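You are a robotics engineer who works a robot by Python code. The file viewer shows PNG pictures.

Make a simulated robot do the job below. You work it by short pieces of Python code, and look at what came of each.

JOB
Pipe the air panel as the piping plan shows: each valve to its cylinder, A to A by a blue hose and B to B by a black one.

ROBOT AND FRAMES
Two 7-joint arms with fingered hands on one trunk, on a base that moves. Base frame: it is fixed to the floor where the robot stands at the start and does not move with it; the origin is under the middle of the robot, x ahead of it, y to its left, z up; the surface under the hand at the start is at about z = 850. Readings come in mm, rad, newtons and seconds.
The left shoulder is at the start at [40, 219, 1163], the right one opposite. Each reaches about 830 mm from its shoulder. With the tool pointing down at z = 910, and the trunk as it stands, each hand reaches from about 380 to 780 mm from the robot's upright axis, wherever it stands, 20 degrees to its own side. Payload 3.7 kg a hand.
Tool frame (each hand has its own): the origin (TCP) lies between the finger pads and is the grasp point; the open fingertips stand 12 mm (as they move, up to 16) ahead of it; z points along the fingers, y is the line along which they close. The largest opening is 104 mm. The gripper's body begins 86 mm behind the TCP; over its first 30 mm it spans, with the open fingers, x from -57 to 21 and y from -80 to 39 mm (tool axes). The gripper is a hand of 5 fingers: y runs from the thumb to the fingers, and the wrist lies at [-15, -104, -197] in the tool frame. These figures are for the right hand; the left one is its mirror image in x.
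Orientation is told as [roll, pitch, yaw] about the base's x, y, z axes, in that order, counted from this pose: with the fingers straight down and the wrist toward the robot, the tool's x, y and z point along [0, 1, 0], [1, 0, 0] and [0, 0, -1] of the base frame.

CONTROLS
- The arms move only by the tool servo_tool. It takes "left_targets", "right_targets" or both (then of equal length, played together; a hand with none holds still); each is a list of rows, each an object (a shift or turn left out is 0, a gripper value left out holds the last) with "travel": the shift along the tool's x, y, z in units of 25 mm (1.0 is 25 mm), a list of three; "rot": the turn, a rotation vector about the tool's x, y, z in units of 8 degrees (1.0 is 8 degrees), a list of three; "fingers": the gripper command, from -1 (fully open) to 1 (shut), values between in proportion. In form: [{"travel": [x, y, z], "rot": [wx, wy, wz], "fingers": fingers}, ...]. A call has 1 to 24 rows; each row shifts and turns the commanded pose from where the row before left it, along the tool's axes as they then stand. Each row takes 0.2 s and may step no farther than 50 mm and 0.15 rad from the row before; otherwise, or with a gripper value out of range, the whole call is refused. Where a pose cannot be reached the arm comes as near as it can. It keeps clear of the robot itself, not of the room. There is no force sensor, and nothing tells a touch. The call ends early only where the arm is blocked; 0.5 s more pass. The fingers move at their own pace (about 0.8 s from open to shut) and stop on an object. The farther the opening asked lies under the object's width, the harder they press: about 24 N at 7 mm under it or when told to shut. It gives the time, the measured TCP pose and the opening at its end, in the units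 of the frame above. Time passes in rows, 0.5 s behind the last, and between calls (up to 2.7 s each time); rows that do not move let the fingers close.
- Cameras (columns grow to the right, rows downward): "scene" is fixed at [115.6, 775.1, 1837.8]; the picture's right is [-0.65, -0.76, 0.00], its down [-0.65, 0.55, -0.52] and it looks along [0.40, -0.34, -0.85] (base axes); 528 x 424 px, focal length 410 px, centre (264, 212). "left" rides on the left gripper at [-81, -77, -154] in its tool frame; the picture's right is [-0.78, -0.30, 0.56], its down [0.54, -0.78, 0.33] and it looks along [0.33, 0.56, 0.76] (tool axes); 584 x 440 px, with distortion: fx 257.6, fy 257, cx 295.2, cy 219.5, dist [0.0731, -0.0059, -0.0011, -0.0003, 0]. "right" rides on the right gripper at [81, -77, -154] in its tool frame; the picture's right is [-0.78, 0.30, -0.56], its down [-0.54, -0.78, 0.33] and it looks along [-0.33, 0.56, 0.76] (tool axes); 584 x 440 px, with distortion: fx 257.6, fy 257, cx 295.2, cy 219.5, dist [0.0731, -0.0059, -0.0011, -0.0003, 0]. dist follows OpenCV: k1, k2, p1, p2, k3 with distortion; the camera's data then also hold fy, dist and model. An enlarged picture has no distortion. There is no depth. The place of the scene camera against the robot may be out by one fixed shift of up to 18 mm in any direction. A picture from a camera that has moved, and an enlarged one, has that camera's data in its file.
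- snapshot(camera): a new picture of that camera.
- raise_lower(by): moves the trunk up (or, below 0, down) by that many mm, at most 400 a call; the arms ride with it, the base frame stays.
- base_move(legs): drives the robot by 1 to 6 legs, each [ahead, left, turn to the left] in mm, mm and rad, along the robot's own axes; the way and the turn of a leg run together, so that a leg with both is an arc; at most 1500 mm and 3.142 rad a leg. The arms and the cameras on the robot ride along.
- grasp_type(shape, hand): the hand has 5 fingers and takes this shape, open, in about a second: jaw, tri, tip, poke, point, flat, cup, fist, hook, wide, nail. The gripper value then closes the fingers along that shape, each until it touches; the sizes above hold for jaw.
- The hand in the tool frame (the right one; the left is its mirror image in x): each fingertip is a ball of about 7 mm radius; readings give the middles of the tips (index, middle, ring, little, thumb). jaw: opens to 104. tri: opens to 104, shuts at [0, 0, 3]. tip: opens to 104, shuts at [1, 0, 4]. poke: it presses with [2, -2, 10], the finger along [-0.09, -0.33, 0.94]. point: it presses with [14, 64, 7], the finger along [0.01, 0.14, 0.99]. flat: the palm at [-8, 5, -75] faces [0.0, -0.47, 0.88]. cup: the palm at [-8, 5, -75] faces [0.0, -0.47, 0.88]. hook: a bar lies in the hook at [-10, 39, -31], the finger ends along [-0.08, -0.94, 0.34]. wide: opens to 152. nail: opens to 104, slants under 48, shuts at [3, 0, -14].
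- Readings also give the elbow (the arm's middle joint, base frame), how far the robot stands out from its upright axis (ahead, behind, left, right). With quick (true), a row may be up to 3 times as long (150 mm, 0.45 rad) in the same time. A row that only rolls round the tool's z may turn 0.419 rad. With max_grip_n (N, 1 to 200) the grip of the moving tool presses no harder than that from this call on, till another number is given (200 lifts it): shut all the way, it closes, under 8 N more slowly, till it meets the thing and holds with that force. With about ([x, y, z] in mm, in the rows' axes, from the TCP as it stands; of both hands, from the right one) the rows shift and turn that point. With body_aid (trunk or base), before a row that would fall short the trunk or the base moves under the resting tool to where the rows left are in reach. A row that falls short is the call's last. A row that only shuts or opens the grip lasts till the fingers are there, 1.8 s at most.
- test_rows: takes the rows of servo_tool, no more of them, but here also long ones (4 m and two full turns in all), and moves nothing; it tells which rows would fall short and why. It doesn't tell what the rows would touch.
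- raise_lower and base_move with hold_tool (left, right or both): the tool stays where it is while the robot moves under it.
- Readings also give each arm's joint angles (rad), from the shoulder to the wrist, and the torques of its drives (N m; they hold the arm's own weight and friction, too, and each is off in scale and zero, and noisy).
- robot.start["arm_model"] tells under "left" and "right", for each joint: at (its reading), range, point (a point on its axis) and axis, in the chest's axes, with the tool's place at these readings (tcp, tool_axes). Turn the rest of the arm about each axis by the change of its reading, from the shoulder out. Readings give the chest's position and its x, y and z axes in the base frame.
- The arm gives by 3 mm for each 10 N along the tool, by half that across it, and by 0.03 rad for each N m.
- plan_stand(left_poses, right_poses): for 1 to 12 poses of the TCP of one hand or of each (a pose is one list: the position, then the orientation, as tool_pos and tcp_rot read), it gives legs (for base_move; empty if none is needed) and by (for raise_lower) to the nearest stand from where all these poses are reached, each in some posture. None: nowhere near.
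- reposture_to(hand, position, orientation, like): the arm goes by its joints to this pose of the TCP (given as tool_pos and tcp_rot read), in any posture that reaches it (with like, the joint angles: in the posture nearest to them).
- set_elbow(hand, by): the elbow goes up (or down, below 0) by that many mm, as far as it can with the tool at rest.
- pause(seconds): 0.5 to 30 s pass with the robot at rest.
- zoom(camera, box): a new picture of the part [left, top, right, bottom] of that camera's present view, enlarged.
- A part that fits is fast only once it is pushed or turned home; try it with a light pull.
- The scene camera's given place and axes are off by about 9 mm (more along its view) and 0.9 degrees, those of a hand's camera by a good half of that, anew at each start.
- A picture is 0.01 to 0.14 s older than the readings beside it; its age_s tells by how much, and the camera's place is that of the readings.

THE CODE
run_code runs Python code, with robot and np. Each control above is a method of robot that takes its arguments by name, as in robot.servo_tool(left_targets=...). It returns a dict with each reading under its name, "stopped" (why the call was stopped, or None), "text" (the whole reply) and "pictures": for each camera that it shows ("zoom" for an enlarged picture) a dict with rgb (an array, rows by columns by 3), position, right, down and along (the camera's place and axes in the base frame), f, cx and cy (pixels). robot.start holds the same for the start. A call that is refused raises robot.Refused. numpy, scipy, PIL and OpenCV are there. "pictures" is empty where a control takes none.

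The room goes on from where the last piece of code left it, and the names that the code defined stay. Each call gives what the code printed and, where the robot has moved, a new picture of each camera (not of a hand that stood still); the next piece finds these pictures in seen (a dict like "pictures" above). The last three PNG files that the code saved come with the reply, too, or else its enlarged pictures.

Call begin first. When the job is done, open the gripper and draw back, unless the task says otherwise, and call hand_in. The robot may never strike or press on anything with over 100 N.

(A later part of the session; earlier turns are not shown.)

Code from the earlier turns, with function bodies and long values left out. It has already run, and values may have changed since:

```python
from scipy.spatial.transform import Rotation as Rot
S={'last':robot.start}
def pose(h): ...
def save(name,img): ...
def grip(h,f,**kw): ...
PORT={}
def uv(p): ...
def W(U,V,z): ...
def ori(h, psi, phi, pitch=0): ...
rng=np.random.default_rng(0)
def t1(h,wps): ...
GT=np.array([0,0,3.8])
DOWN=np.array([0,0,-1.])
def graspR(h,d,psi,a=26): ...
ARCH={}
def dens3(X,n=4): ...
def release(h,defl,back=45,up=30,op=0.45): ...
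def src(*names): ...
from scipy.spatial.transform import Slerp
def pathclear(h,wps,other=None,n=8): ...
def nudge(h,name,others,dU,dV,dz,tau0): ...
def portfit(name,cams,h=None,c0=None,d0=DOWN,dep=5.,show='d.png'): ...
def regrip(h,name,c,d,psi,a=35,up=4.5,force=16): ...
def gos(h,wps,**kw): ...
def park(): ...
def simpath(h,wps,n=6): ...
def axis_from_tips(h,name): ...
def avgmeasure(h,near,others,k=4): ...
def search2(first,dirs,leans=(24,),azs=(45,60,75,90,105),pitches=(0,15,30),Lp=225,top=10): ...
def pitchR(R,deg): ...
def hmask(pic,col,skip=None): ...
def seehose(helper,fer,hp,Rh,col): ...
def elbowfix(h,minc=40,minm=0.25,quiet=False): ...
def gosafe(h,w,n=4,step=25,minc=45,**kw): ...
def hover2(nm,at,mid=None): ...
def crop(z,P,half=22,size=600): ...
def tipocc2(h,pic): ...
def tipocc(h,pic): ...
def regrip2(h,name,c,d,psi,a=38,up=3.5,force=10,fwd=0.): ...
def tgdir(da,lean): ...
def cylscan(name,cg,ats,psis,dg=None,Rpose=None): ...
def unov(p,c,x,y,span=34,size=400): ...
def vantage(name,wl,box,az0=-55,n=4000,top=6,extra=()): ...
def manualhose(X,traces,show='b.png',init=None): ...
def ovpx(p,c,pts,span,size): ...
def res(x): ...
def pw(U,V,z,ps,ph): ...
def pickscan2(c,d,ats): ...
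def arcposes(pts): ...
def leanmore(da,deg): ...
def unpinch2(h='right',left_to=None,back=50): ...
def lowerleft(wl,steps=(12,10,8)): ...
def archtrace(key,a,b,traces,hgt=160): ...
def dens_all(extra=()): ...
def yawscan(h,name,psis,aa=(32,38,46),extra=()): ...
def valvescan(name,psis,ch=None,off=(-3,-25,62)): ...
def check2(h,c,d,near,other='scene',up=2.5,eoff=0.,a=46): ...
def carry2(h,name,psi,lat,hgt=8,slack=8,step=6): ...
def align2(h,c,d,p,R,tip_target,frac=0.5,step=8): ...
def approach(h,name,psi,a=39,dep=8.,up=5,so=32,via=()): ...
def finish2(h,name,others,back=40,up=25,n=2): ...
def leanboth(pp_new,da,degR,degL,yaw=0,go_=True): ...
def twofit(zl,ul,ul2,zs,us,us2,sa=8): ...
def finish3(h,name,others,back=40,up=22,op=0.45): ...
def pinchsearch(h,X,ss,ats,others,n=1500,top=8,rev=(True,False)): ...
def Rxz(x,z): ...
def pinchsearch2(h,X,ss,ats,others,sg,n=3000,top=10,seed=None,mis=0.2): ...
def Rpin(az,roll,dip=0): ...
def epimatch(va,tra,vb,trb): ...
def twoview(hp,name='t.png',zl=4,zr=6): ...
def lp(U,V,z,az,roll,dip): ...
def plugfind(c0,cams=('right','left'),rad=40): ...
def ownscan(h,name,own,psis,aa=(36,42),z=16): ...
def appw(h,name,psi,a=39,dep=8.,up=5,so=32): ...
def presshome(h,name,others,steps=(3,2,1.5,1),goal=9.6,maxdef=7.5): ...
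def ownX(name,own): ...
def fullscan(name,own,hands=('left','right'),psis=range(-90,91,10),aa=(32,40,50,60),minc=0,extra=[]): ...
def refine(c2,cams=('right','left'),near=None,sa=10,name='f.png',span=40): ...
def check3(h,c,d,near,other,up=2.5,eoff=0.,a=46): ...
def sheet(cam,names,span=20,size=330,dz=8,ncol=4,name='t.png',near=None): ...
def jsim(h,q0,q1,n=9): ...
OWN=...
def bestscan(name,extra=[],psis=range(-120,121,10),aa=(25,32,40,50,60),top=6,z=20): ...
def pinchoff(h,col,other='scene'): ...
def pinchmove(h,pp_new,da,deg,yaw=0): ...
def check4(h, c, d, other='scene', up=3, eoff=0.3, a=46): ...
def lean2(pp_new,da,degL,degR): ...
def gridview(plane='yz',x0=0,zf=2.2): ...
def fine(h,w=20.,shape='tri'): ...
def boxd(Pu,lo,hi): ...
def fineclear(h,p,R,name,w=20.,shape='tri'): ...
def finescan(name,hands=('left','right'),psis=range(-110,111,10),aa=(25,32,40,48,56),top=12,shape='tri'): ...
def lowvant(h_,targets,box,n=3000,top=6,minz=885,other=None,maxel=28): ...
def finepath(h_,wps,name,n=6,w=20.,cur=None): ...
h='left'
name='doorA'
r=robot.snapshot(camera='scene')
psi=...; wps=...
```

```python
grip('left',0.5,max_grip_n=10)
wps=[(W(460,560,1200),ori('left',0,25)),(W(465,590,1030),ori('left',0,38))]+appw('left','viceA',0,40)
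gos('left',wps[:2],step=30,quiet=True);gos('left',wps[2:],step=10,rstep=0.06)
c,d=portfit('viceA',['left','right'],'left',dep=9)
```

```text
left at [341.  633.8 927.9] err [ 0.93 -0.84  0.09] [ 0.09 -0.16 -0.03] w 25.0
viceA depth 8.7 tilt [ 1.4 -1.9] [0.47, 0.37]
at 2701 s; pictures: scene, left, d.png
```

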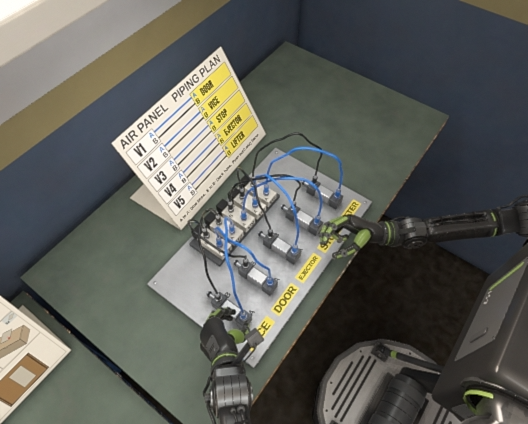

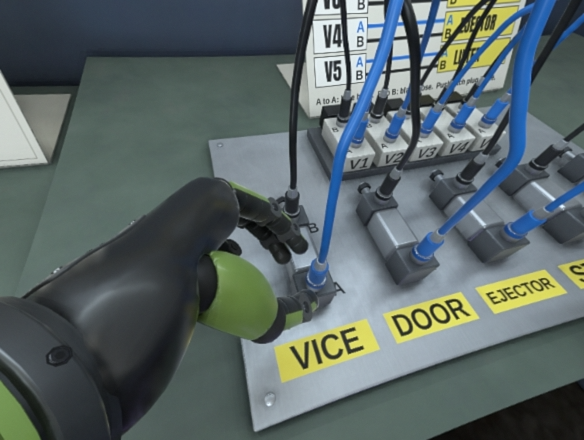

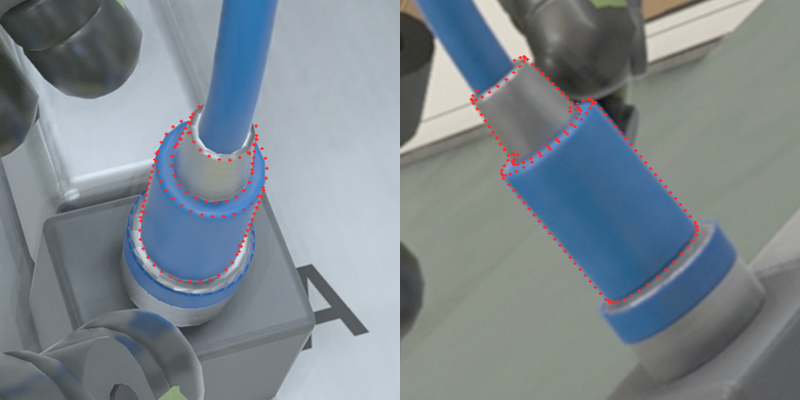

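```python
regrip('left','viceA',c,d,0,40,up=5,force=17)
presshome('left','viceA',['right'],steps=(3,2.5,2,1.5),goal=9.7,maxdef=8)
sheet('right',['viceA','doorA','viceB','doorB'])
```

```text
off [-0.3  1.4 -0.4]
off [ 0.5  0.2 -0.3]
index [ 9.2 -6.4 22.9] r 11.2
middle [10.5  7.  10.6] r 12.6
ring [-5.  63.1 52.7] r 63.3
little [-5.6 75.4 50.1] r 75.6
thumb [-10.7   0.6  17.6] r 10.7
(0.5, -0.6, 3) defl 2.0 depth 8.5 tilt [-0.4 -3.6] a 37 c [2.8 0.4 6.7] [0.41, 0.35] 5.2 F [ 5. -3. -7.]
(-0.1, -1.1, 2.5) defl 4.1 depth 8.5 tilt [-1.  -2.9] a 37 c [3.  0.4 6.7] [0.4, 0.34] 5.3 F [ 0. -3. -7.]
(-0.3, -0.9, 2) defl 5.1 depth 8.9 tilt [-2.5  0.2] a 40 c [2.7 0.6 6.1] [0.39, 0.31] 5.9 F [  1.  -5. -11.]
(-0.8, 0.1, 1.5) defl 6.3 depth 9.0 tilt [-2.1  0.3] a 40 c [2.6 0.7 6.1] [0.41, 0.33] 6.0 F [ -1.  -4. -12.]
at 2709 s; pictures: scene, left, m.png, t.png
```

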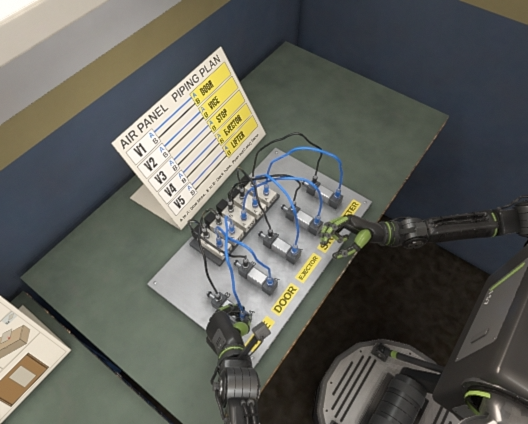

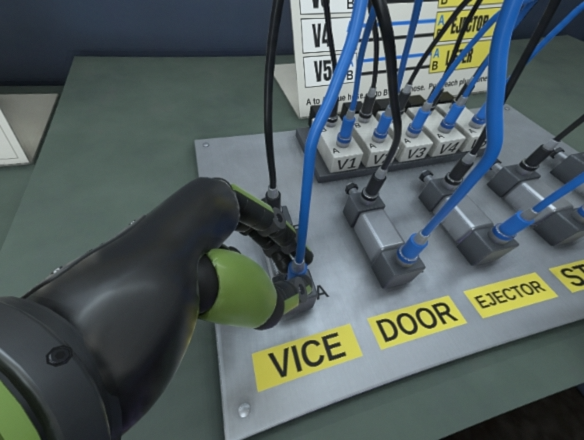

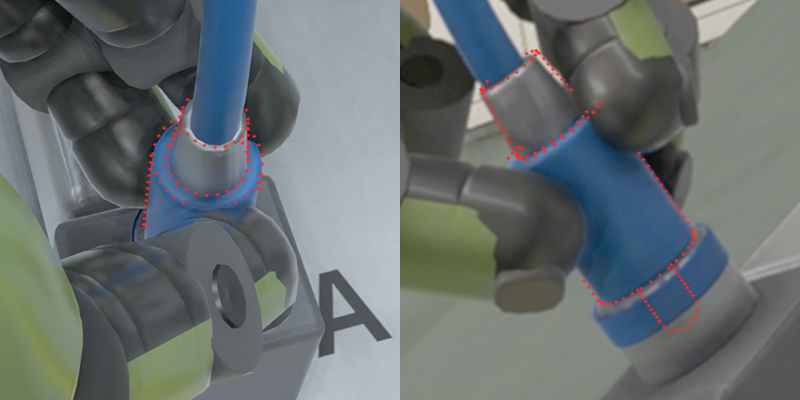

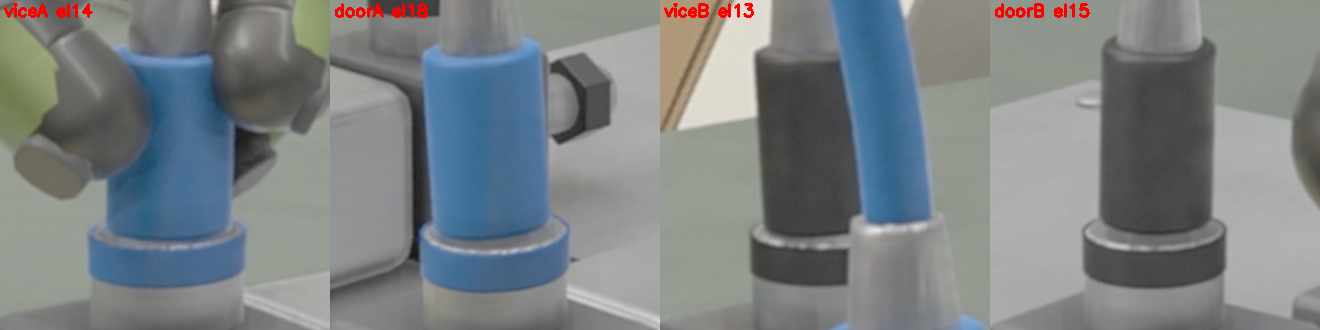

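```python
presshome('left','viceA',['right'],steps=(2,1.5,1.5),goal=9.7,maxdef=9.3)
sheet('right',['viceA','doorA','viceB','doorB'])
```

```text
(-0.7, 0.1, 2) defl 8.1 depth 9.0 tilt [-1.7  0.3] a 41 c [2.5 0.8 6. ] [0.4, 0.32] 6.0 F [ -1.  -3. -14.]
(-0.0, 0.0, 1.5) defl 9.3 depth 9.1 tilt [-1.9  1. ] a 41 c [2.4 0.9 5.9] [0.43, 0.31] 5.7 F [  1.  -4. -18.]
at 2710 s; pictures: scene, m.png, t.png
```

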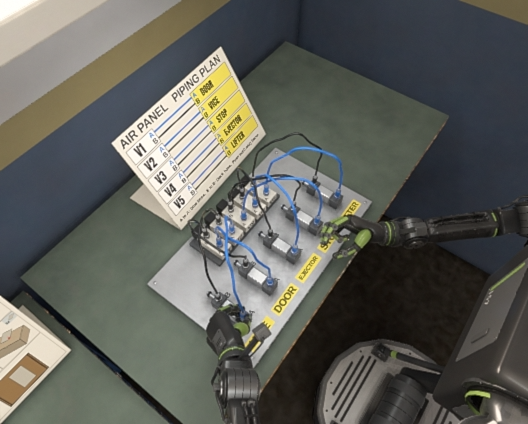

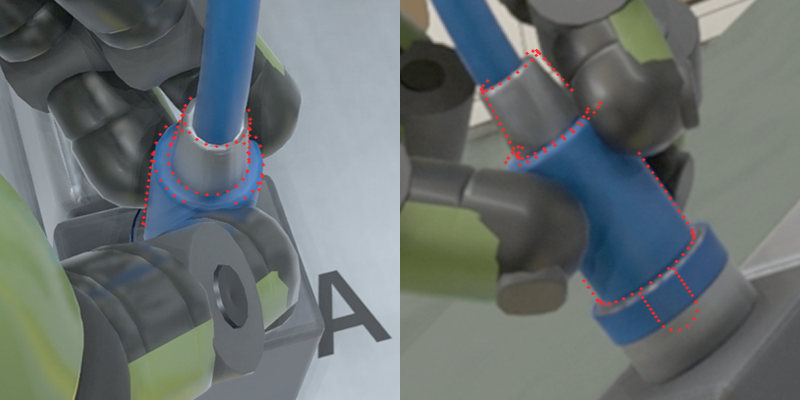

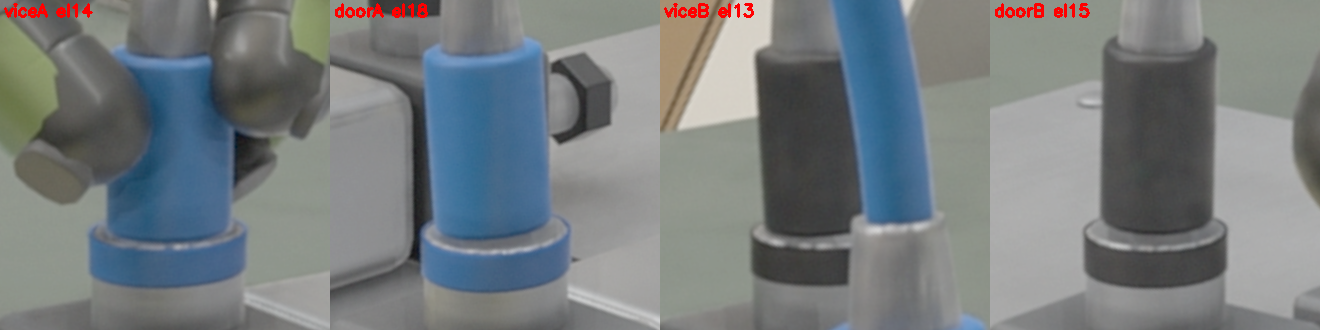

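```python
nudge('left','viceA',['right'],1.0,1.5,-5,S['tau0'])
release('left',S['defl']-1,45,30,op=0.5)
sheet('right',['viceA','doorA','viceB','doorB'])
for psi in (-20,-35,-50,-60):
    ap=appw('left','viceB',psi,44)
    wps=[(W(500,590,985),ori('left',psi/2,42))]+ap
    print(psi,t1('left',wps));print(simpath('left',wps));print(pathclear('left',wps));finepath('left',wps,'viceB',w=25)
    R=graspR('left',DOWN,psi,44);print(fineclear('left',PORT['viceB']+[0,0,17]-R@GT,R,'viceB'))
```

```text
(1.0, 1.5, -5) defl 4.3 depth 9.0 tilt [-0.5  0.5] a 41 c [2.2 0.4 5.7] [0.43, 0.31] 6.5 F [ 0. -0. -7.]
-20 every row is in reach
[(0.62, 185, 439, [157, 848, 1201]), (0.41, 187, 471, [246, 787, 1163]), (0.41, 161, 464, [244, 785, 1156]), (0.42, 145, 448, [244, 784, 1151])]
[(272, 27), (303, 38), (292, 15), (277, 4)]
   [500, 590, 985] ((39.6, 'index', 'viceA'), (54.2, 'middle'), (35, 'index', '2A'))
   [575, 574, 958] ((70.6, 'thumb', 'viceA'), (56.8, 'middle'), (59, 'index', '2A'))
   [566, 550, 939] ((62.5, 'thumb', 'viceA'), (29.6, 'middle'), (65, 'thumb', '2A'))
   [561, 535, 928] ((50.2, 'thumb', 'viceA'), (17.0, 'middle'), (52, 'ring', '2B'))
((41.4, 'thumb', 'viceA'), (11.5, 'middle'), (37, 'ring', '2B'), 623)
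-35 every row is in reach
[(0.51, 186, 439, [172, 841, 1195]), (0.35, 181, 471, [304, 713, 1157]), (0.35, 158, 465, [291, 730, 1148]), (0.36, 143, 449, [284, 737, 1144])]
[(272, 27), (303, 35), (292, 15), (277, 4)]
   [500, 590, 985] ((39.1, 'index', 'viceA'), (54.0, 'middle'), (34, 'index', '2A'))
   [588, 567, 958] ((73.3, 'thumb', 'viceA'), (51.6, 'middle'), (57, 'index', '2A'))
   [574, 546, 939] ((71.6, 'thumb', 'viceA'), (28.1, 'middle'), (68, 'ring', '2B'))
   [565, 533, 928] ((57.0, 'thumb', 'viceA'), (17.0, 'middle'), (52, 'ring', '2B'))
((46.3, 'thumb', 'viceA'), (11.5, 'middle'), (37, 'ring', '2B'), 644)
-50 left hand would fall short: row 2, 3, 4 (row 2: joint 4 at its end (1 is at the shoulder); short by 24.0 mm and 0.087 rad; the last pose is in reach with the trunk moved by -50.0 mm; with body_aid the robot looks for a place from 
[(0.44, 186, 439, [189, 832, 1191]), (-1.0, 104, 470, [343, 610, 1160]), (-1.0, 53, 464, [342, 601, 1148]), (-1.0, 90, 448, [334, 630, 1142])]
[(272, 27), (302, 30), (291, 16), (276, 4)]
   [500, 590, 985] ((38.7, 'index', 'viceA'), (53.7, 'middle'), (34, 'index', '2A'))
   [600, 556, 958] ((73.8, 'index', 'viceA'), (49.4, 'middle'), (53, 'index', '2A'))
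   [581, 540, 939] ((79.8, 'thumb', 'viceA'), (28.0, 'middle'), (68, 'ring', '2B'))
   [569, 530, 928] ((63.8, 'thumb', 'viceA'), (17.0, 'middle'), (52, 'ring', '2B'))
((50.2, 'thumb', 'viceA'), (11.5, 'middle'), (37, 'ring', '2B'), 659)
-60 left hand would fall short: row 2, 3, 4 (row 2: the arm is stretched; short by 43.0 mm and 0.192 rad; no clear posture reaches the last pose from here; it does with the base 100.0 mm ahead and 0.0 to the left; it does with the too
[(0.41, 186, 439, [201, 825, 1188]), (-1.0, 102, 469, [341, 623, 1163]), (-1.0, 110, 462, [339, 618, 1149]), (-1.0, 55, 447, [339, 587, 1133])]
[(272, 27), (301, 26), (288, 16), (275, 4)]
   [500, 590, 985] ((38.4, 'index', 'viceA'), (53.6, 'middle'), (34, 'index', '2A'))
   [606, 548, 958] ((71.8, 'index', 'viceA'), (50.0, 'middle'), (51, 'index', '2A'))
   [584, 535, 939] ((84.7, 'thumb', 'viceA'), (28.0, 'middle'), (68, 'ring', '2B'))
   [570, 527, 928] ((68.1, 'thumb', 'viceA'), (17.0, 'middle'), (52, 'ring', '2B'))
((53.2, 'thumb', 'viceA'), (11.5, 'middle'), (37, 'ring', '2B'), 677)
at 2714 s; pictures: scene, left, m.png, t.png
```

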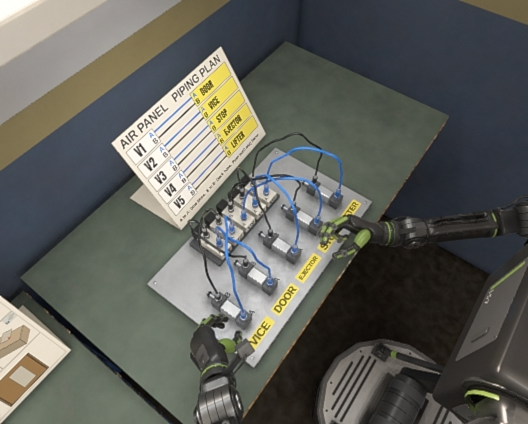

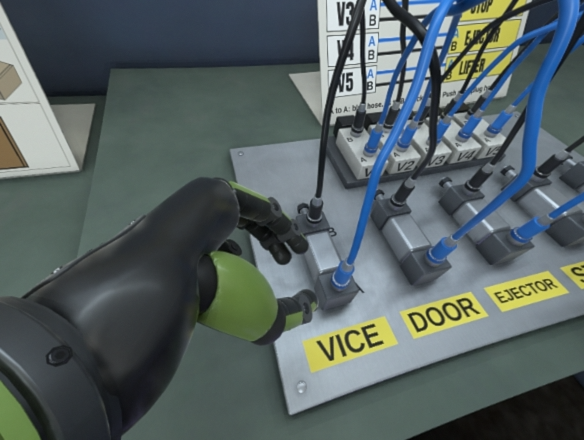

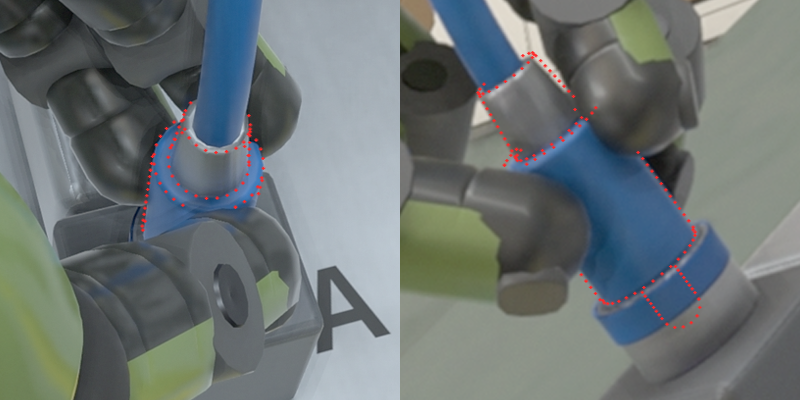

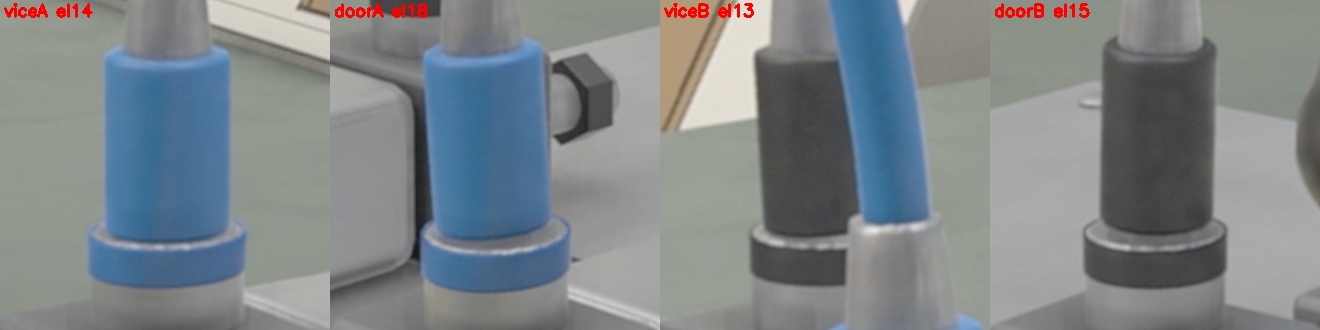

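```python
wps=[(W(500,590,985),ori('left',-10,42))]+appw('left','viceB',-20,42)
gos('left',wps[:2],step=20,quiet=True);gos('left',wps[2:],step=10,rstep=0.06)
c,d=portfit('viceB',['left','right'],'left',dep=9)
```

```text
left at [421.9 650.4 927.9] err [-0.31  0.12  0.14] [ 0.11 -0.01 -0.15] w 26.4
viceB depth 9.0 tilt [ 1.8 -3. ] [0.49, 0.3]
at 2718 s; pictures: scene, left, d.png
```

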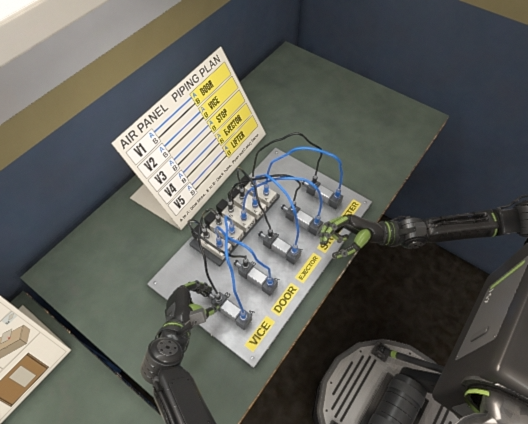

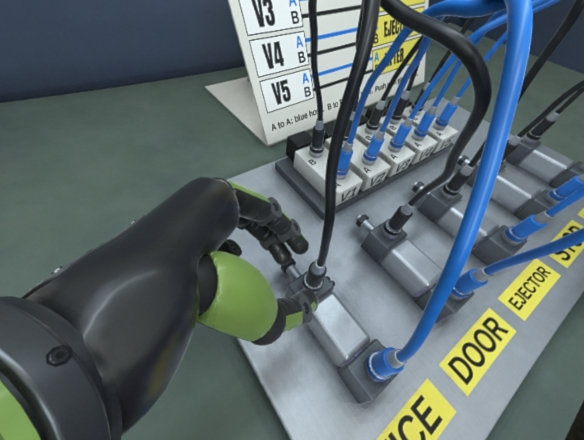

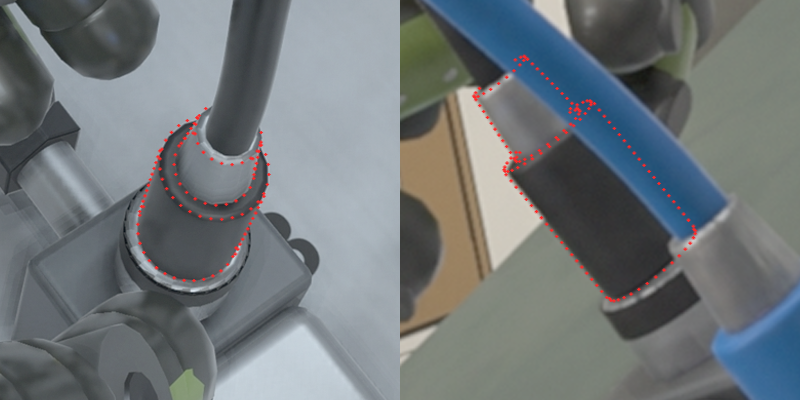

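```python
regrip('left','viceB',c,d,-20,42,up=5,force=17)
presshome('left','viceB',['right'],steps=(3,2.5,2,1.5,1.5),goal=9.9,maxdef=8)
sheet('right',['viceA','doorA','viceB','doorB'])
```

```text
off [ 0.3 -0.4 -0.5]
index [ 6.4 -8.1 22.3] r 10.4
middle [12.   3.1 11.9] r 12.4
ring [18.5 62.9 52.3] r 65.5
little [21.8 75.2 47.8] r 78.3
thumb [-9.6  5.8 18.1] r 11.2
(0.5, -0.9, 3) defl 2.7 depth 8.8 tilt [ 1.1 -3.7] a 39 c [ 2.7 -0.7  7.8] [0.37, 0.29] 6.3 F [ 5. -4. -7.]
(0.3, -1.2, 2.5) defl 4.3 depth 8.8 tilt [-0.1 -2.8] a 39 c [ 2.4 -0.8  7.5] [0.38, 0.28] 6.3 F [ 4. -4. -9.]
(-0.0, -0.9, 2) defl 5.5 depth 9.4 tilt [-2.3 -0.3] a 40 c [ 2.4 -1.2  7.3] [0.42, 0.27] 6.4 F [  5.  -5. -12.]
(-0.7, -0.1, 1.5) defl 6.7 depth 9.5 tilt [-2.3  0.2] a 41 c [ 2.4 -1.3  7.1] [0.42, 0.26] 6.4 F [  1.  -3. -12.]
(-0.8, 0.1, 1.5) defl 7.5 depth 9.6 tilt [-1.9  0.1] a 41 c [ 2.3 -1.3  6.8] [0.42, 0.26] 6.4 F [  6.  -5. -17.]
at 2725 s; pictures: scene, left, m.png, t.png
```

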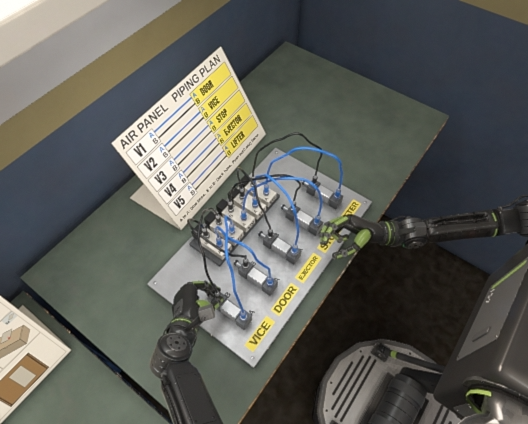

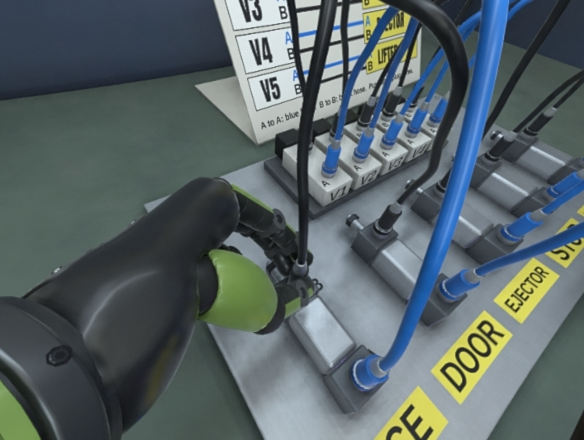

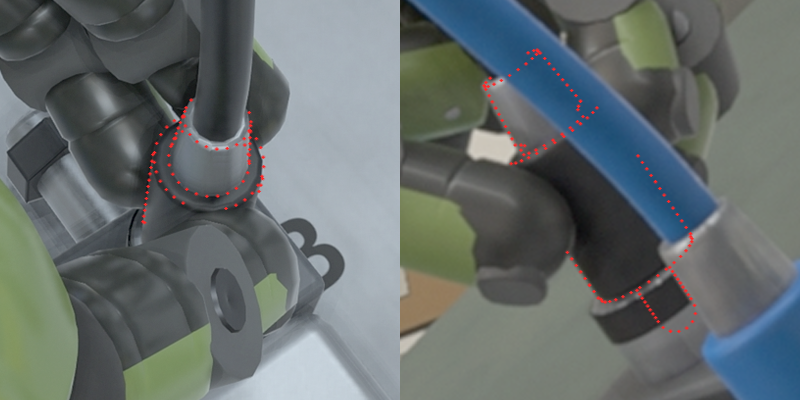

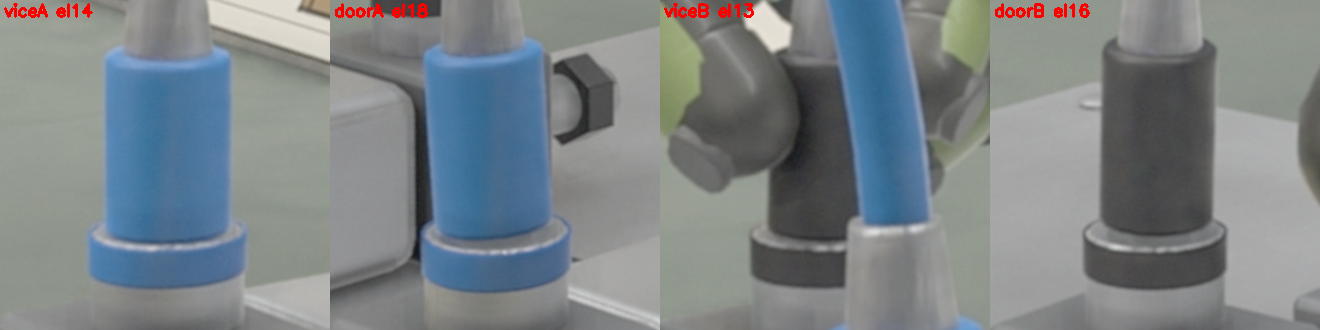

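```python
nudge('left','viceB',['right'],0,0,1.5,S['tau0'])
nudge('left','viceB',['right'],0.5,1.5,-5,S['tau0'])
release('left',S['defl']-1,45,30,op=0.5)
sheet('right',['viceA','doorA','viceB','doorB'])
for psi in (30,35,40):
    ap=appw('left','doorA',psi,40)
    wps=[(W(540,610,1010),ori('left',-10,42)),(W(440,600,1020),ori('left',10,42)),(W(425,500,1000),ori('left',psi-5,40))]+ap
    print(psi,t1('left',wps));print(simpath('left',wps));print(pathclear('left',wps));finepath('left',wps,'doorA',w=25)
    R=graspR('left',DOWN,psi,40);print(fineclear('left',PORT['doorA']+[0,0,17]-R@GT,R,'doorA'))
```

```text
(0, 0, 1.5) defl 8.5 depth 9.5 tilt [-2.3  0. ] a 41 c [ 1.9 -1.6  6.2] [0.41, 0.26] 6.3 F [  2.  -4. -15.]
(0.5, 1.5, -5) defl 4.4 depth 9.3 tilt [-1.7 -0.2] a 41 c [ 1.9 -0.9  6.2] [0.4, 0.26] 6.7 F [-0. -1. -7.]
30 every row is in reach
[(0.48, 180, 480, [182, 836, 1204]), (0.38, 230, 460, [68, 870, 1226]), (0.08, 209, 353, [162, 846, 1205]), (0.1, 162, 313, [220, 808, 1171]), (0.22, 137, 293, [241, 787, 1156]), (0.3, 122, 282, [253, 773, 1147])]
[(302, 26), (306, 71), (203, 39), (162, 7), (140, 1), (127, 2)]
   [540, 610, 1010] ((39.1, 'index', 'viceB'), (53.8, 'middle'), (32, 'index', '2B'))
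   [440, 600, 1020] ((99, '', ''), (123.3, 'middle'), (70, 'index', '2A'))
   [425, 500, 1000] ((58.8, 'middle', 'viceA'), (91.5, 'middle'), (28, 'middle', '2A'))
   [449, 464, 958] ((25.5, 'middle', 'viceA'), (52.3, 'middle'), (2, 'middle', '2A'))
   [462, 442, 939] ((19.0, 'ring', 'viceA'), (36.1, 'middle'), (3, 'middle', '2A'))
   [470, 429, 928] ((14.6, 'little', 'viceA'), (19.8, 'middle'), (12, 'ring', '2A'))
((17.2, 'little', 'viceA'), (12.2, 'middle'), (14, 'little', '2A'), 512)
35 every row is in reach
[(0.48, 180, 480, [182, 836, 1204]), (0.38, 230, 460, [68, 870, 1226]), (0.06, 211, 350, [174, 840, 1201]), (0.08, 164, 303, [233, 797, 1166]), (0.2, 139, 285, [252, 776, 1152]), (0.28, 124, 275, [262, 762, 1144])]
[(302, 26), (306, 71), (203, 42), (156, 16), (134, 9), (121, 3)]
   [540, 610, 1010] ((39.1, 'index', 'viceB'), (53.8, 'middle'), (32, 'index', '2B'))
   [440, 600, 1020] ((99, '', ''), (123.3, 'middle'), (70, 'index', '2A'))
   [425, 500, 1000] ((59.2, 'middle', 'viceA'), (91.7, 'middle'), (31, 'index', '2A'))
   [445, 461, 958] ((27.7, 'middle', 'viceA'), (53.0, 'middle'), (9, 'middle', '2A'))
   [459, 441, 939] ((23.5, 'ring', 'viceA'), (35.9, 'middle'), (9, 'middle', '2A'))
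   [468, 428, 928] ((21.7, 'little', 'viceA'), (20.0, 'middle'), (17, 'middle', '2A'))
((22.9, 'little', 'viceA'), (12.2, 'middle'), (22, 'ring', '2A'), 509)
40 every row is in reach
[(0.48, 180, 480, [182, 836, 1204]), (0.38, 230, 460, [68, 870, 1226]), (-1.0, 207, 345, [189, 832, 1197]), (0.06, 165, 294, [247, 783, 1160]), (0.18, 141, 277, [263, 763, 1147]), (0.28, 126, 268, [272, 749, 1140])]
[(302, 26), (306, 71), (203, 44), (149, 24), (129, 14), (114, 3)]
   [540, 610, 1010] ((39.1, 'index', 'viceB'), (53.8, 'middle'), (32, 'index', '2B'))
   [440, 600, 1020] ((99, '', ''), (123.3, 'middle'), (70, 'index', '2A'))
   [425, 500, 1000] ((59.8, 'middle', 'viceA'), (92.0, 'middle'), (32, 'index', '2A'))
   [441, 458, 958] ((31.1, 'middle', 'viceA'), (54.3, 'middle'), (17, 'middle', '2A'))
   [457, 439, 939] ((26.4, 'middle', 'viceA'), (35.6, 'middle'), (15, 'middle', '2A'))
   [467, 427, 928] ((26.6, 'middle', 'viceA'), (20.0, 'middle'), (21, 'middle', '2A'))
((28.8, 'little', 'viceA'), (12.2, 'middle'), (28, 'ring', '2A'), 508)
at 2730 s; pictures: scene, left, m.png, t.png
```

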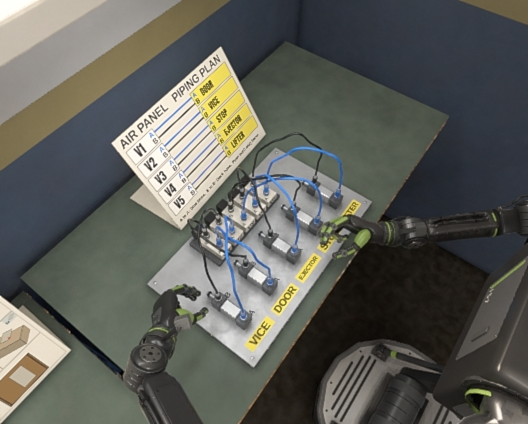

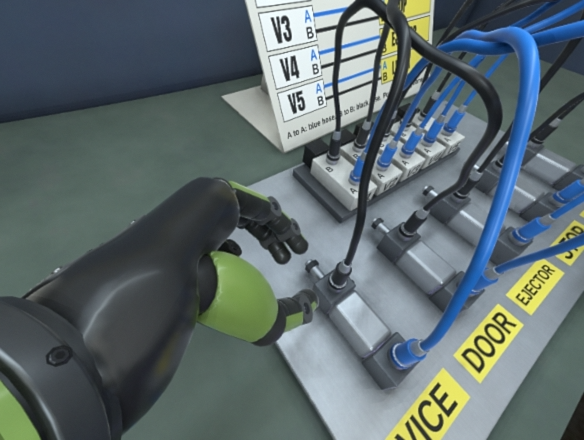

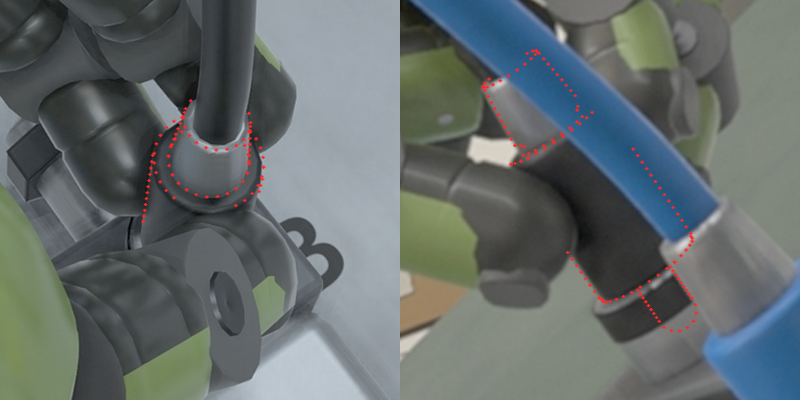

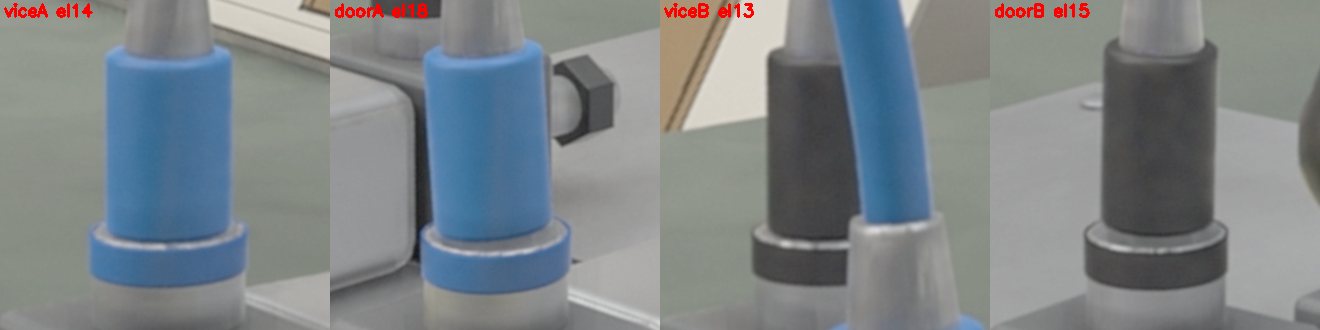

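```python
psi=35;ap=appw('left','doorA',psi,40)
wps=[(W(540,610,1010),ori('left',-10,42)),(W(440,600,1000),ori('left',10,42)),(W(425,520,975),ori('left',24,40)),(W(432,475,960),ori('left',32,40))]+ap[1:]
print(t1('left',wps));print(simpath('left',wps));print(pathclear('left',wps));finepath('left',wps,'doorA',w=25)
gos('left',wps[:3],step=25,quiet=True);gos('left',wps[3:],step=10,rstep=0.06)
c,d=portfit('doorA',['left','right'],'left',dep=9)
```

```text
every row is in reach
[(0.48, 180, 480, [182, 836, 1204]), (0.4, 229, 457, [74, 870, 1224]), (0.14, 205, 368, [142, 853, 1199]), (0.13, 182, 316, [207, 816, 1167]), (0.16, 139, 285, [248, 777, 1144]), (0.28, 124, 275, [258, 763, 1136])]
[(302, 26), (302, 69), (219, 36), (172, 25), (134, 9), (121, 3)]
   [540, 610, 1010] ((39.1, 'index', 'viceB'), (53.8, 'middle'), (32, 'index', '2B'))
   [440, 600, 1000] ((92.6, 'index', 'viceA'), (112.3, 'middle'), (69, 'index', '2A'))
   [425, 520, 975] ((40.0, 'middle', 'viceA'), (67.2, 'middle'), (23, 'index', '2A'))
   [432, 475, 960] ((27.1, 'middle', 'viceA'), (52.5, 'middle'), (14, 'middle', '2A'))
   [459, 441, 939] ((23.5, 'ring', 'viceA'), (35.9, 'middle'), (8, 'middle', '2A'))
   [468, 428, 928] ((21.7, 'little', 'viceA'), (20.0, 'middle'), (17, 'middle', '2A'))
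left at [355.1 523.8 928.1] err [1.73 0.73 0.32] [-0.11 -0.3   0.53] w 28.9
doorA depth 9.0 tilt [ 0.8 -4.3] [0.44, 0.33]
at 2736 s; pictures: scene, left, d.png
```

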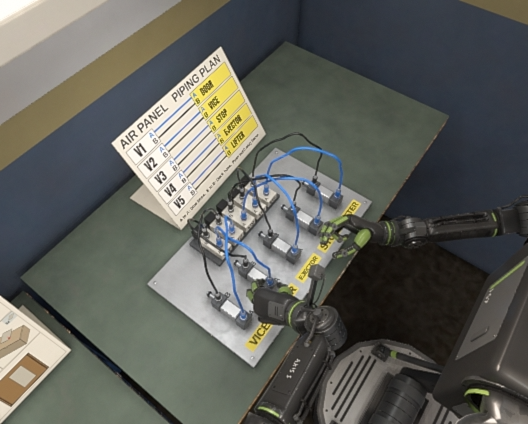

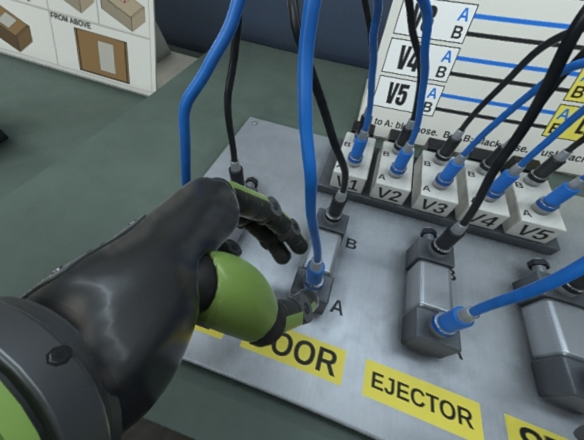

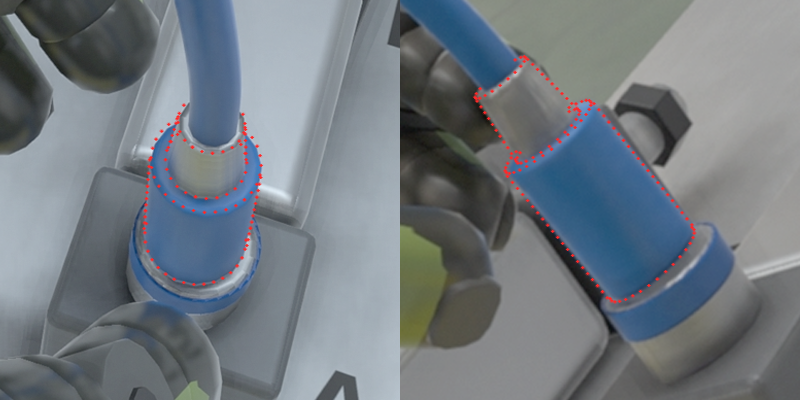

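```python
regrip('left','doorA',c,d,35,40,up=5,force=17)
presshome('left','doorA',['right'],steps=(3,2.5,2,1.5,1.5,1.5),goal=9.9,maxdef=8)
sheet('right',['viceA','doorA','viceB','doorB'])
```

```text
off [-0.   0.  -0.7]
index [ 9.6  0.9 22.8] r 9.6
middle [ 3.3 11.9 10.9] r 12.4
ring [-39.6  50.7  52.9] r 64.4
little [-47.9  60.2  49.6] r 76.9
thumb [-10.   -4.2  18.4] r 10.8
(0.3, -1.4, 3) defl 2.4 depth 8.9 tilt [ 2.5 -4.8] a 35 c [ 3.3 -0.7  7.2] [0.42, 0.32] 5.6 F [ 4. -3. -9.]
(0.8, -1.4, 2.5) defl 4.1 depth 8.7 tilt [ 2.  -4.7] a 35 c [ 2.4 -0.9  6.5] [0.43, 0.32] 5.2 F [  6.  -7. -12.]
(0.6, -1.4, 2) defl 5.1 depth 9.0 tilt [ 1.2 -2.3] a 38 c [ 2.4 -0.8  6. ] [0.42, 0.34] 5.5 F [  6.  -8. -14.]
(0.3, -0.8, 1.5) defl 6.2 depth 9.4 tilt [ 0.3 -1.9] a 39 c [ 2.5 -0.7  5.9] [0.44, 0.33] 5.6 F [  8.  -9. -17.]
(0.1, -0.6, 1.5) defl 7.0 depth 9.6 tilt [-0.9 -0.2] a 41 c [ 2.6 -0.9  5.6] [0.45, 0.33] 5.8 F [  8.  -9. -19.]
(-0.0, -0.0, 1.5) defl 8.3 depth 10.0 tilt [-1.2 -0.2] a 41 c [ 2.6 -1.   5.5] [0.44, 0.34] 6.0 F [  8.  -9. -21.]
at 2745 s; pictures: scene, left, m.png, t.png
```

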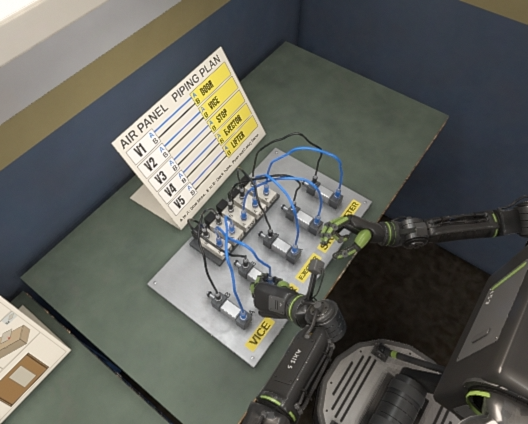

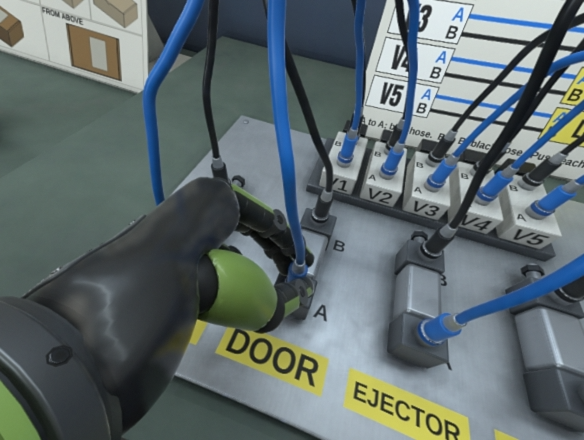

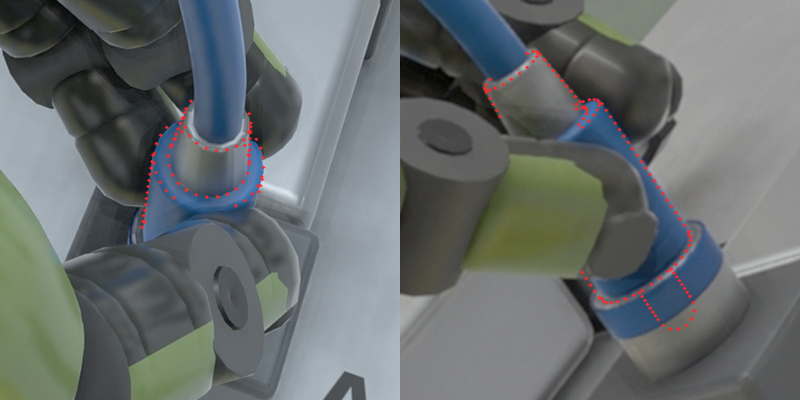

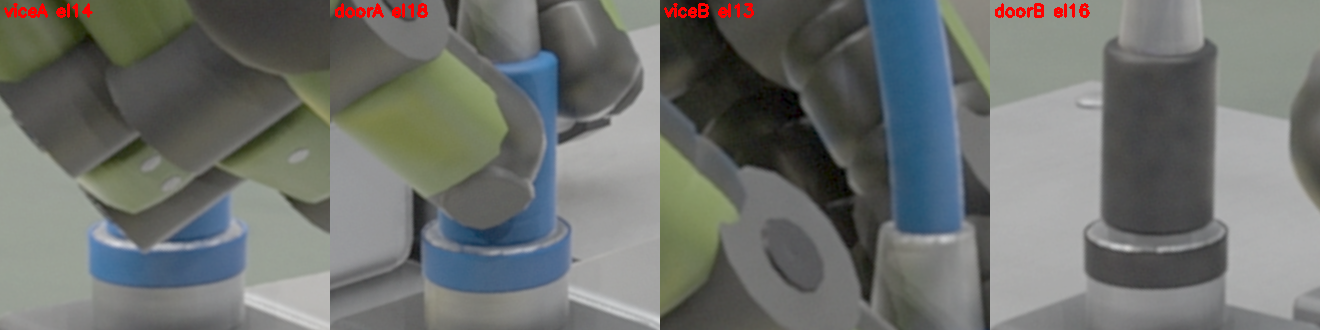

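```python
nudge('left','doorA',['right'],-1.8,2.8,-5,S['tau0'])
release('left',S['defl']-1,40,22,op=0.5)
print(uv(pose('left')[0]))
sheet('right',['viceA','doorA','viceB','doorB'])
finescan('doorB',psis=range(-90,91,10),top=14)
finescan('ejB',psis=range(-90,91,10),top=10)
```

```text
(-1.8, 2.8, -5) defl 4.4 depth 9.6 tilt [-0.1 -0.1] a 40 c [ 2.5 -0.6  6. ] [0.43, 0.33] 5.9 F [-0. -1. -9.]
[455.05 444.5  938.2 ]
doorB
   l -50 48 (14.5, 'ring', 'V1A') (11.3, 'middle') (11, 'middle', '1A') 661
   l -50 56 (11.2, 'middle', 'V1A') (5.3, 'little') (11, 'middle', '1A') 666
   l -40 56 (16.3, 'middle', 'V1A') (10.7, 'middle') (10, 'palmI', '2B') 653
   r -30 32 (21.6, 'thumb', 'doorA') (13.0, 'middle') (10, 'ring', '4B') 589
   r -40 25 (26.4, 'thumb', 'doorA') (13.8, 'middle') (8, 'cam', '1A') 587
   r -40 32 (22.1, 'thumb', 'doorA') (13.0, 'middle') (8, 'thumb', '1A') 584
   r -30 25 (24.9, 'thumb', 'doorA') (13.8, 'middle') (7, 'cam', '1A') 591
   r -50 32 (24.9, 'thumb', 'doorA') (13.0, 'middle') (5, 'thumb', '1A') 581
   r -40 40 (16.8, 'thumb', 'doorA') (12.1, 'middle') (5, 'thumb', '1A') 583
   r -40 48 (11.3, 'thumb', 'doorA') (11.3, 'middle') (4, 'thumb', '1A') 582
   r -30 40 (16.7, 'little', 'ejB') (12.1, 'middle') (4, 'palmL', '4A') 587
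   l -60 40 (6.9, 'little', 'V1A') (12.1, 'middle') (3, 'ring', '1A') 668
   r -50 25 (30.0, 'thumb', 'doorA') (13.8, 'middle') (1, 'wrist', '1A') 582
   l 40 40 (16.8, 'thumb', 'doorA') (12.1, 'middle') (0, 'thumb', '1A') 583
ejB
   l 30 32 (21.7, 'thumb', 'ejA') (13.2, 'middle') (12, 'little', '1B') 589
   l 30 25 (25.0, 'thumb', 'ejA') (14.0, 'middle') (11, 'palmI', '4B') 591
   l 30 40 (16.8, 'little', 'doorB') (12.3, 'middle') (10, 'little', '1B') 587
   l 20 25 (25.2, 'thumb', 'ejA') (14.0, 'middle') (9, 'palmI', '4B') 595
   l 10 25 (27.4, 'thumb', 'ejA') (14.0, 'middle') (8, 'palmI', '4B') 601
   l 0 25 (30.8, 'thumb', 'ejA') (14.0, 'middle') (7, 'palmI', '4B') 605
   l 10 32 (22.2, 'little', 'doorB') (13.2, 'middle') (6, 'wrist', '1A') 600
   l 40 32 (22.1, 'thumb', 'ejA') (13.2, 'middle') (6, 'thumb', '4A') 584
   l 20 32 (19.3, 'little', 'doorB') (13.2, 'middle') (5, 'little', '1B') 594
   l 40 25 (26.5, 'thumb', 'ejA') (14.0, 'middle') (5, 'thumb', '4A') 587
at 2750 s; pictures: scene, left, m.png, t.png
```

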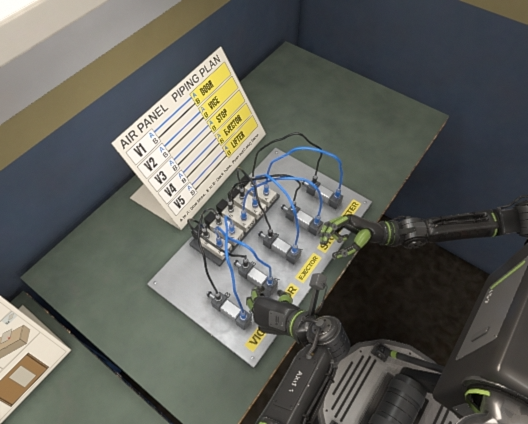

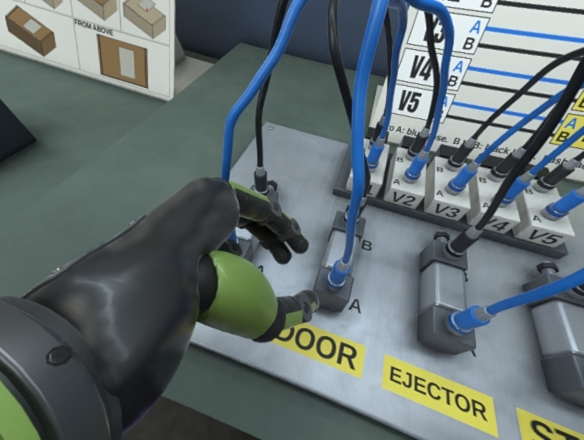

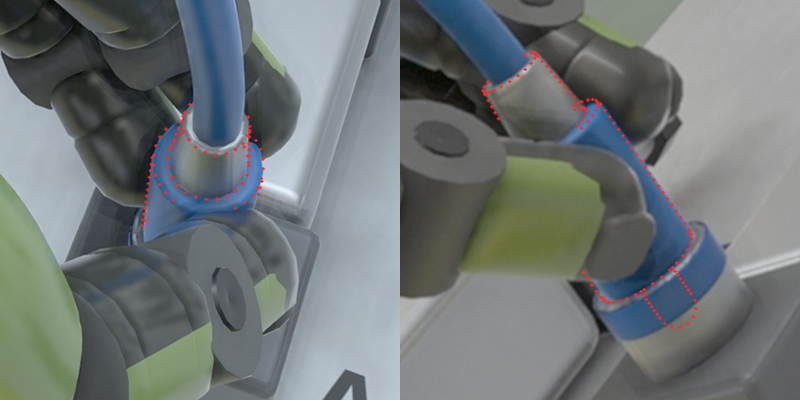

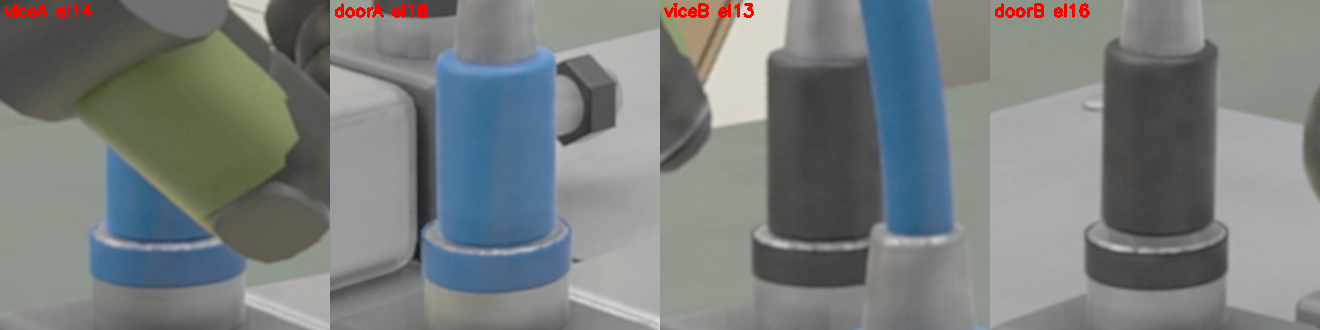

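```python
gos('left',[(W(432,470,955),ori('left',33,40)),(W(415,490,975),ori('left',26,40))],step=12,quiet=True)
import time
def fc_all(h,p,R,name,w=25):
    b,so,hs_,mu=fineclear(h,p,R,name,w)
    # own plug clearance too
    F_,ids=fine(h,w,'tri');A=p+F_[:,:3]@R.T;r=F_[:,3];P_=PORT[name]
    dr=np.linalg.norm((A-P_)[:,:2],axis=1);dz=A[:,2]-P_[2]
    D=(np.hypot(np.maximum(dr-7,0),np.maximum(np.maximum(dz-28,-dz-10),0))-r).min()
    Y_=dens3(ARCH[OWN[name]]);Do=(np.linalg.norm(A[:,None]-Y_,axis=2)-r[:,None]-3).min()
    return b[0],so[0],hs_[0],D,Do,mu
def xw(h,x):return (W(*x[:3]),ori(h,x[3],x[4],x[5] if len(x)>5 else 0))
def pathcost(h,name,Ws,n=5,w=25):
    c=0;mn=np.full(5,99.)
    for a_,b_ in zip(Ws[:-1],Ws[1:]):
        sl=Slerp([0,1],Rot.from_matrix([a_[1],b_[1]]));L=np.linalg.norm(b_[0]-a_[0]);m=int(max(2,np.ceil(L/10)))
        for t in np.linspace(0,1,m+1)[1:]:
            v=np.array(fc_all(h,a_[0]+(b_[0]-a_[0])*t,sl(t).as_matrix(),name,w)[:5],float);mn=np.minimum(mn,v)
            c+=(3*max(12-v[0],0)**2+3*max(9-v[1],0)**2+max(14-v[2],0)**2+2*max(5-v[3],0)**2+0.5*max(5-v[4],0)**2)*L/m/10
        c+=L*0.05
    return c,mn
def pathopt(h,name,X0,end,T=40,sig=(8,8,8,4,4,2),fixfirst=True):
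    X=np.array(X0,float);f=lambda X:pathcost(h,name,[xw(h,x) for x in X]+[end]);c,mn=f(X);t0=time.time();k=0
    while time.time()-t0<T:
        Y=X.copy();i=rng.integers(1 if fixfirst else 0,len(X));Y[i]+=rng.normal(size=6)*np.array(sig)*rng.choice([0.3,1,2]);c2,m2=f(Y);k+=1
        if c2<c:X,c,mn=Y,c2,m2
    print(k,'cost %.0f'%c,'min plug/solid/hose/own/ownhose',mn.round(1));print(X.round().astype(int).tolist());return X
end=appw('left','ejB',30,33)[-1];print(uv(end[0]),fc_all('left',*end,'ejB'))
XE=pathopt('left','ejB',[(400,350,990,30,33,0),(460,350,970,30,33,0),(510,345,955,30,33,0),(535,332,940,30,33,0)],end)
```

```text
[545.21 323.06 928.76] (18.1, 21.1, 8, np.float64(7.2355291247983295), np.float64(13.409353152234871), 582)
110 cost 586 min plug/solid/hose/own/ownhose [15.8 21.1  0.   7.2 13.4]
[[400, 350, 990, 30, 33, 0], [486, 342, 961, 44, 45, -13], [500, 325, 966, 37, 35, 2], [548, 338, 952, 42, 15, 3]]
at 2752 s; pictures: scene, left
```

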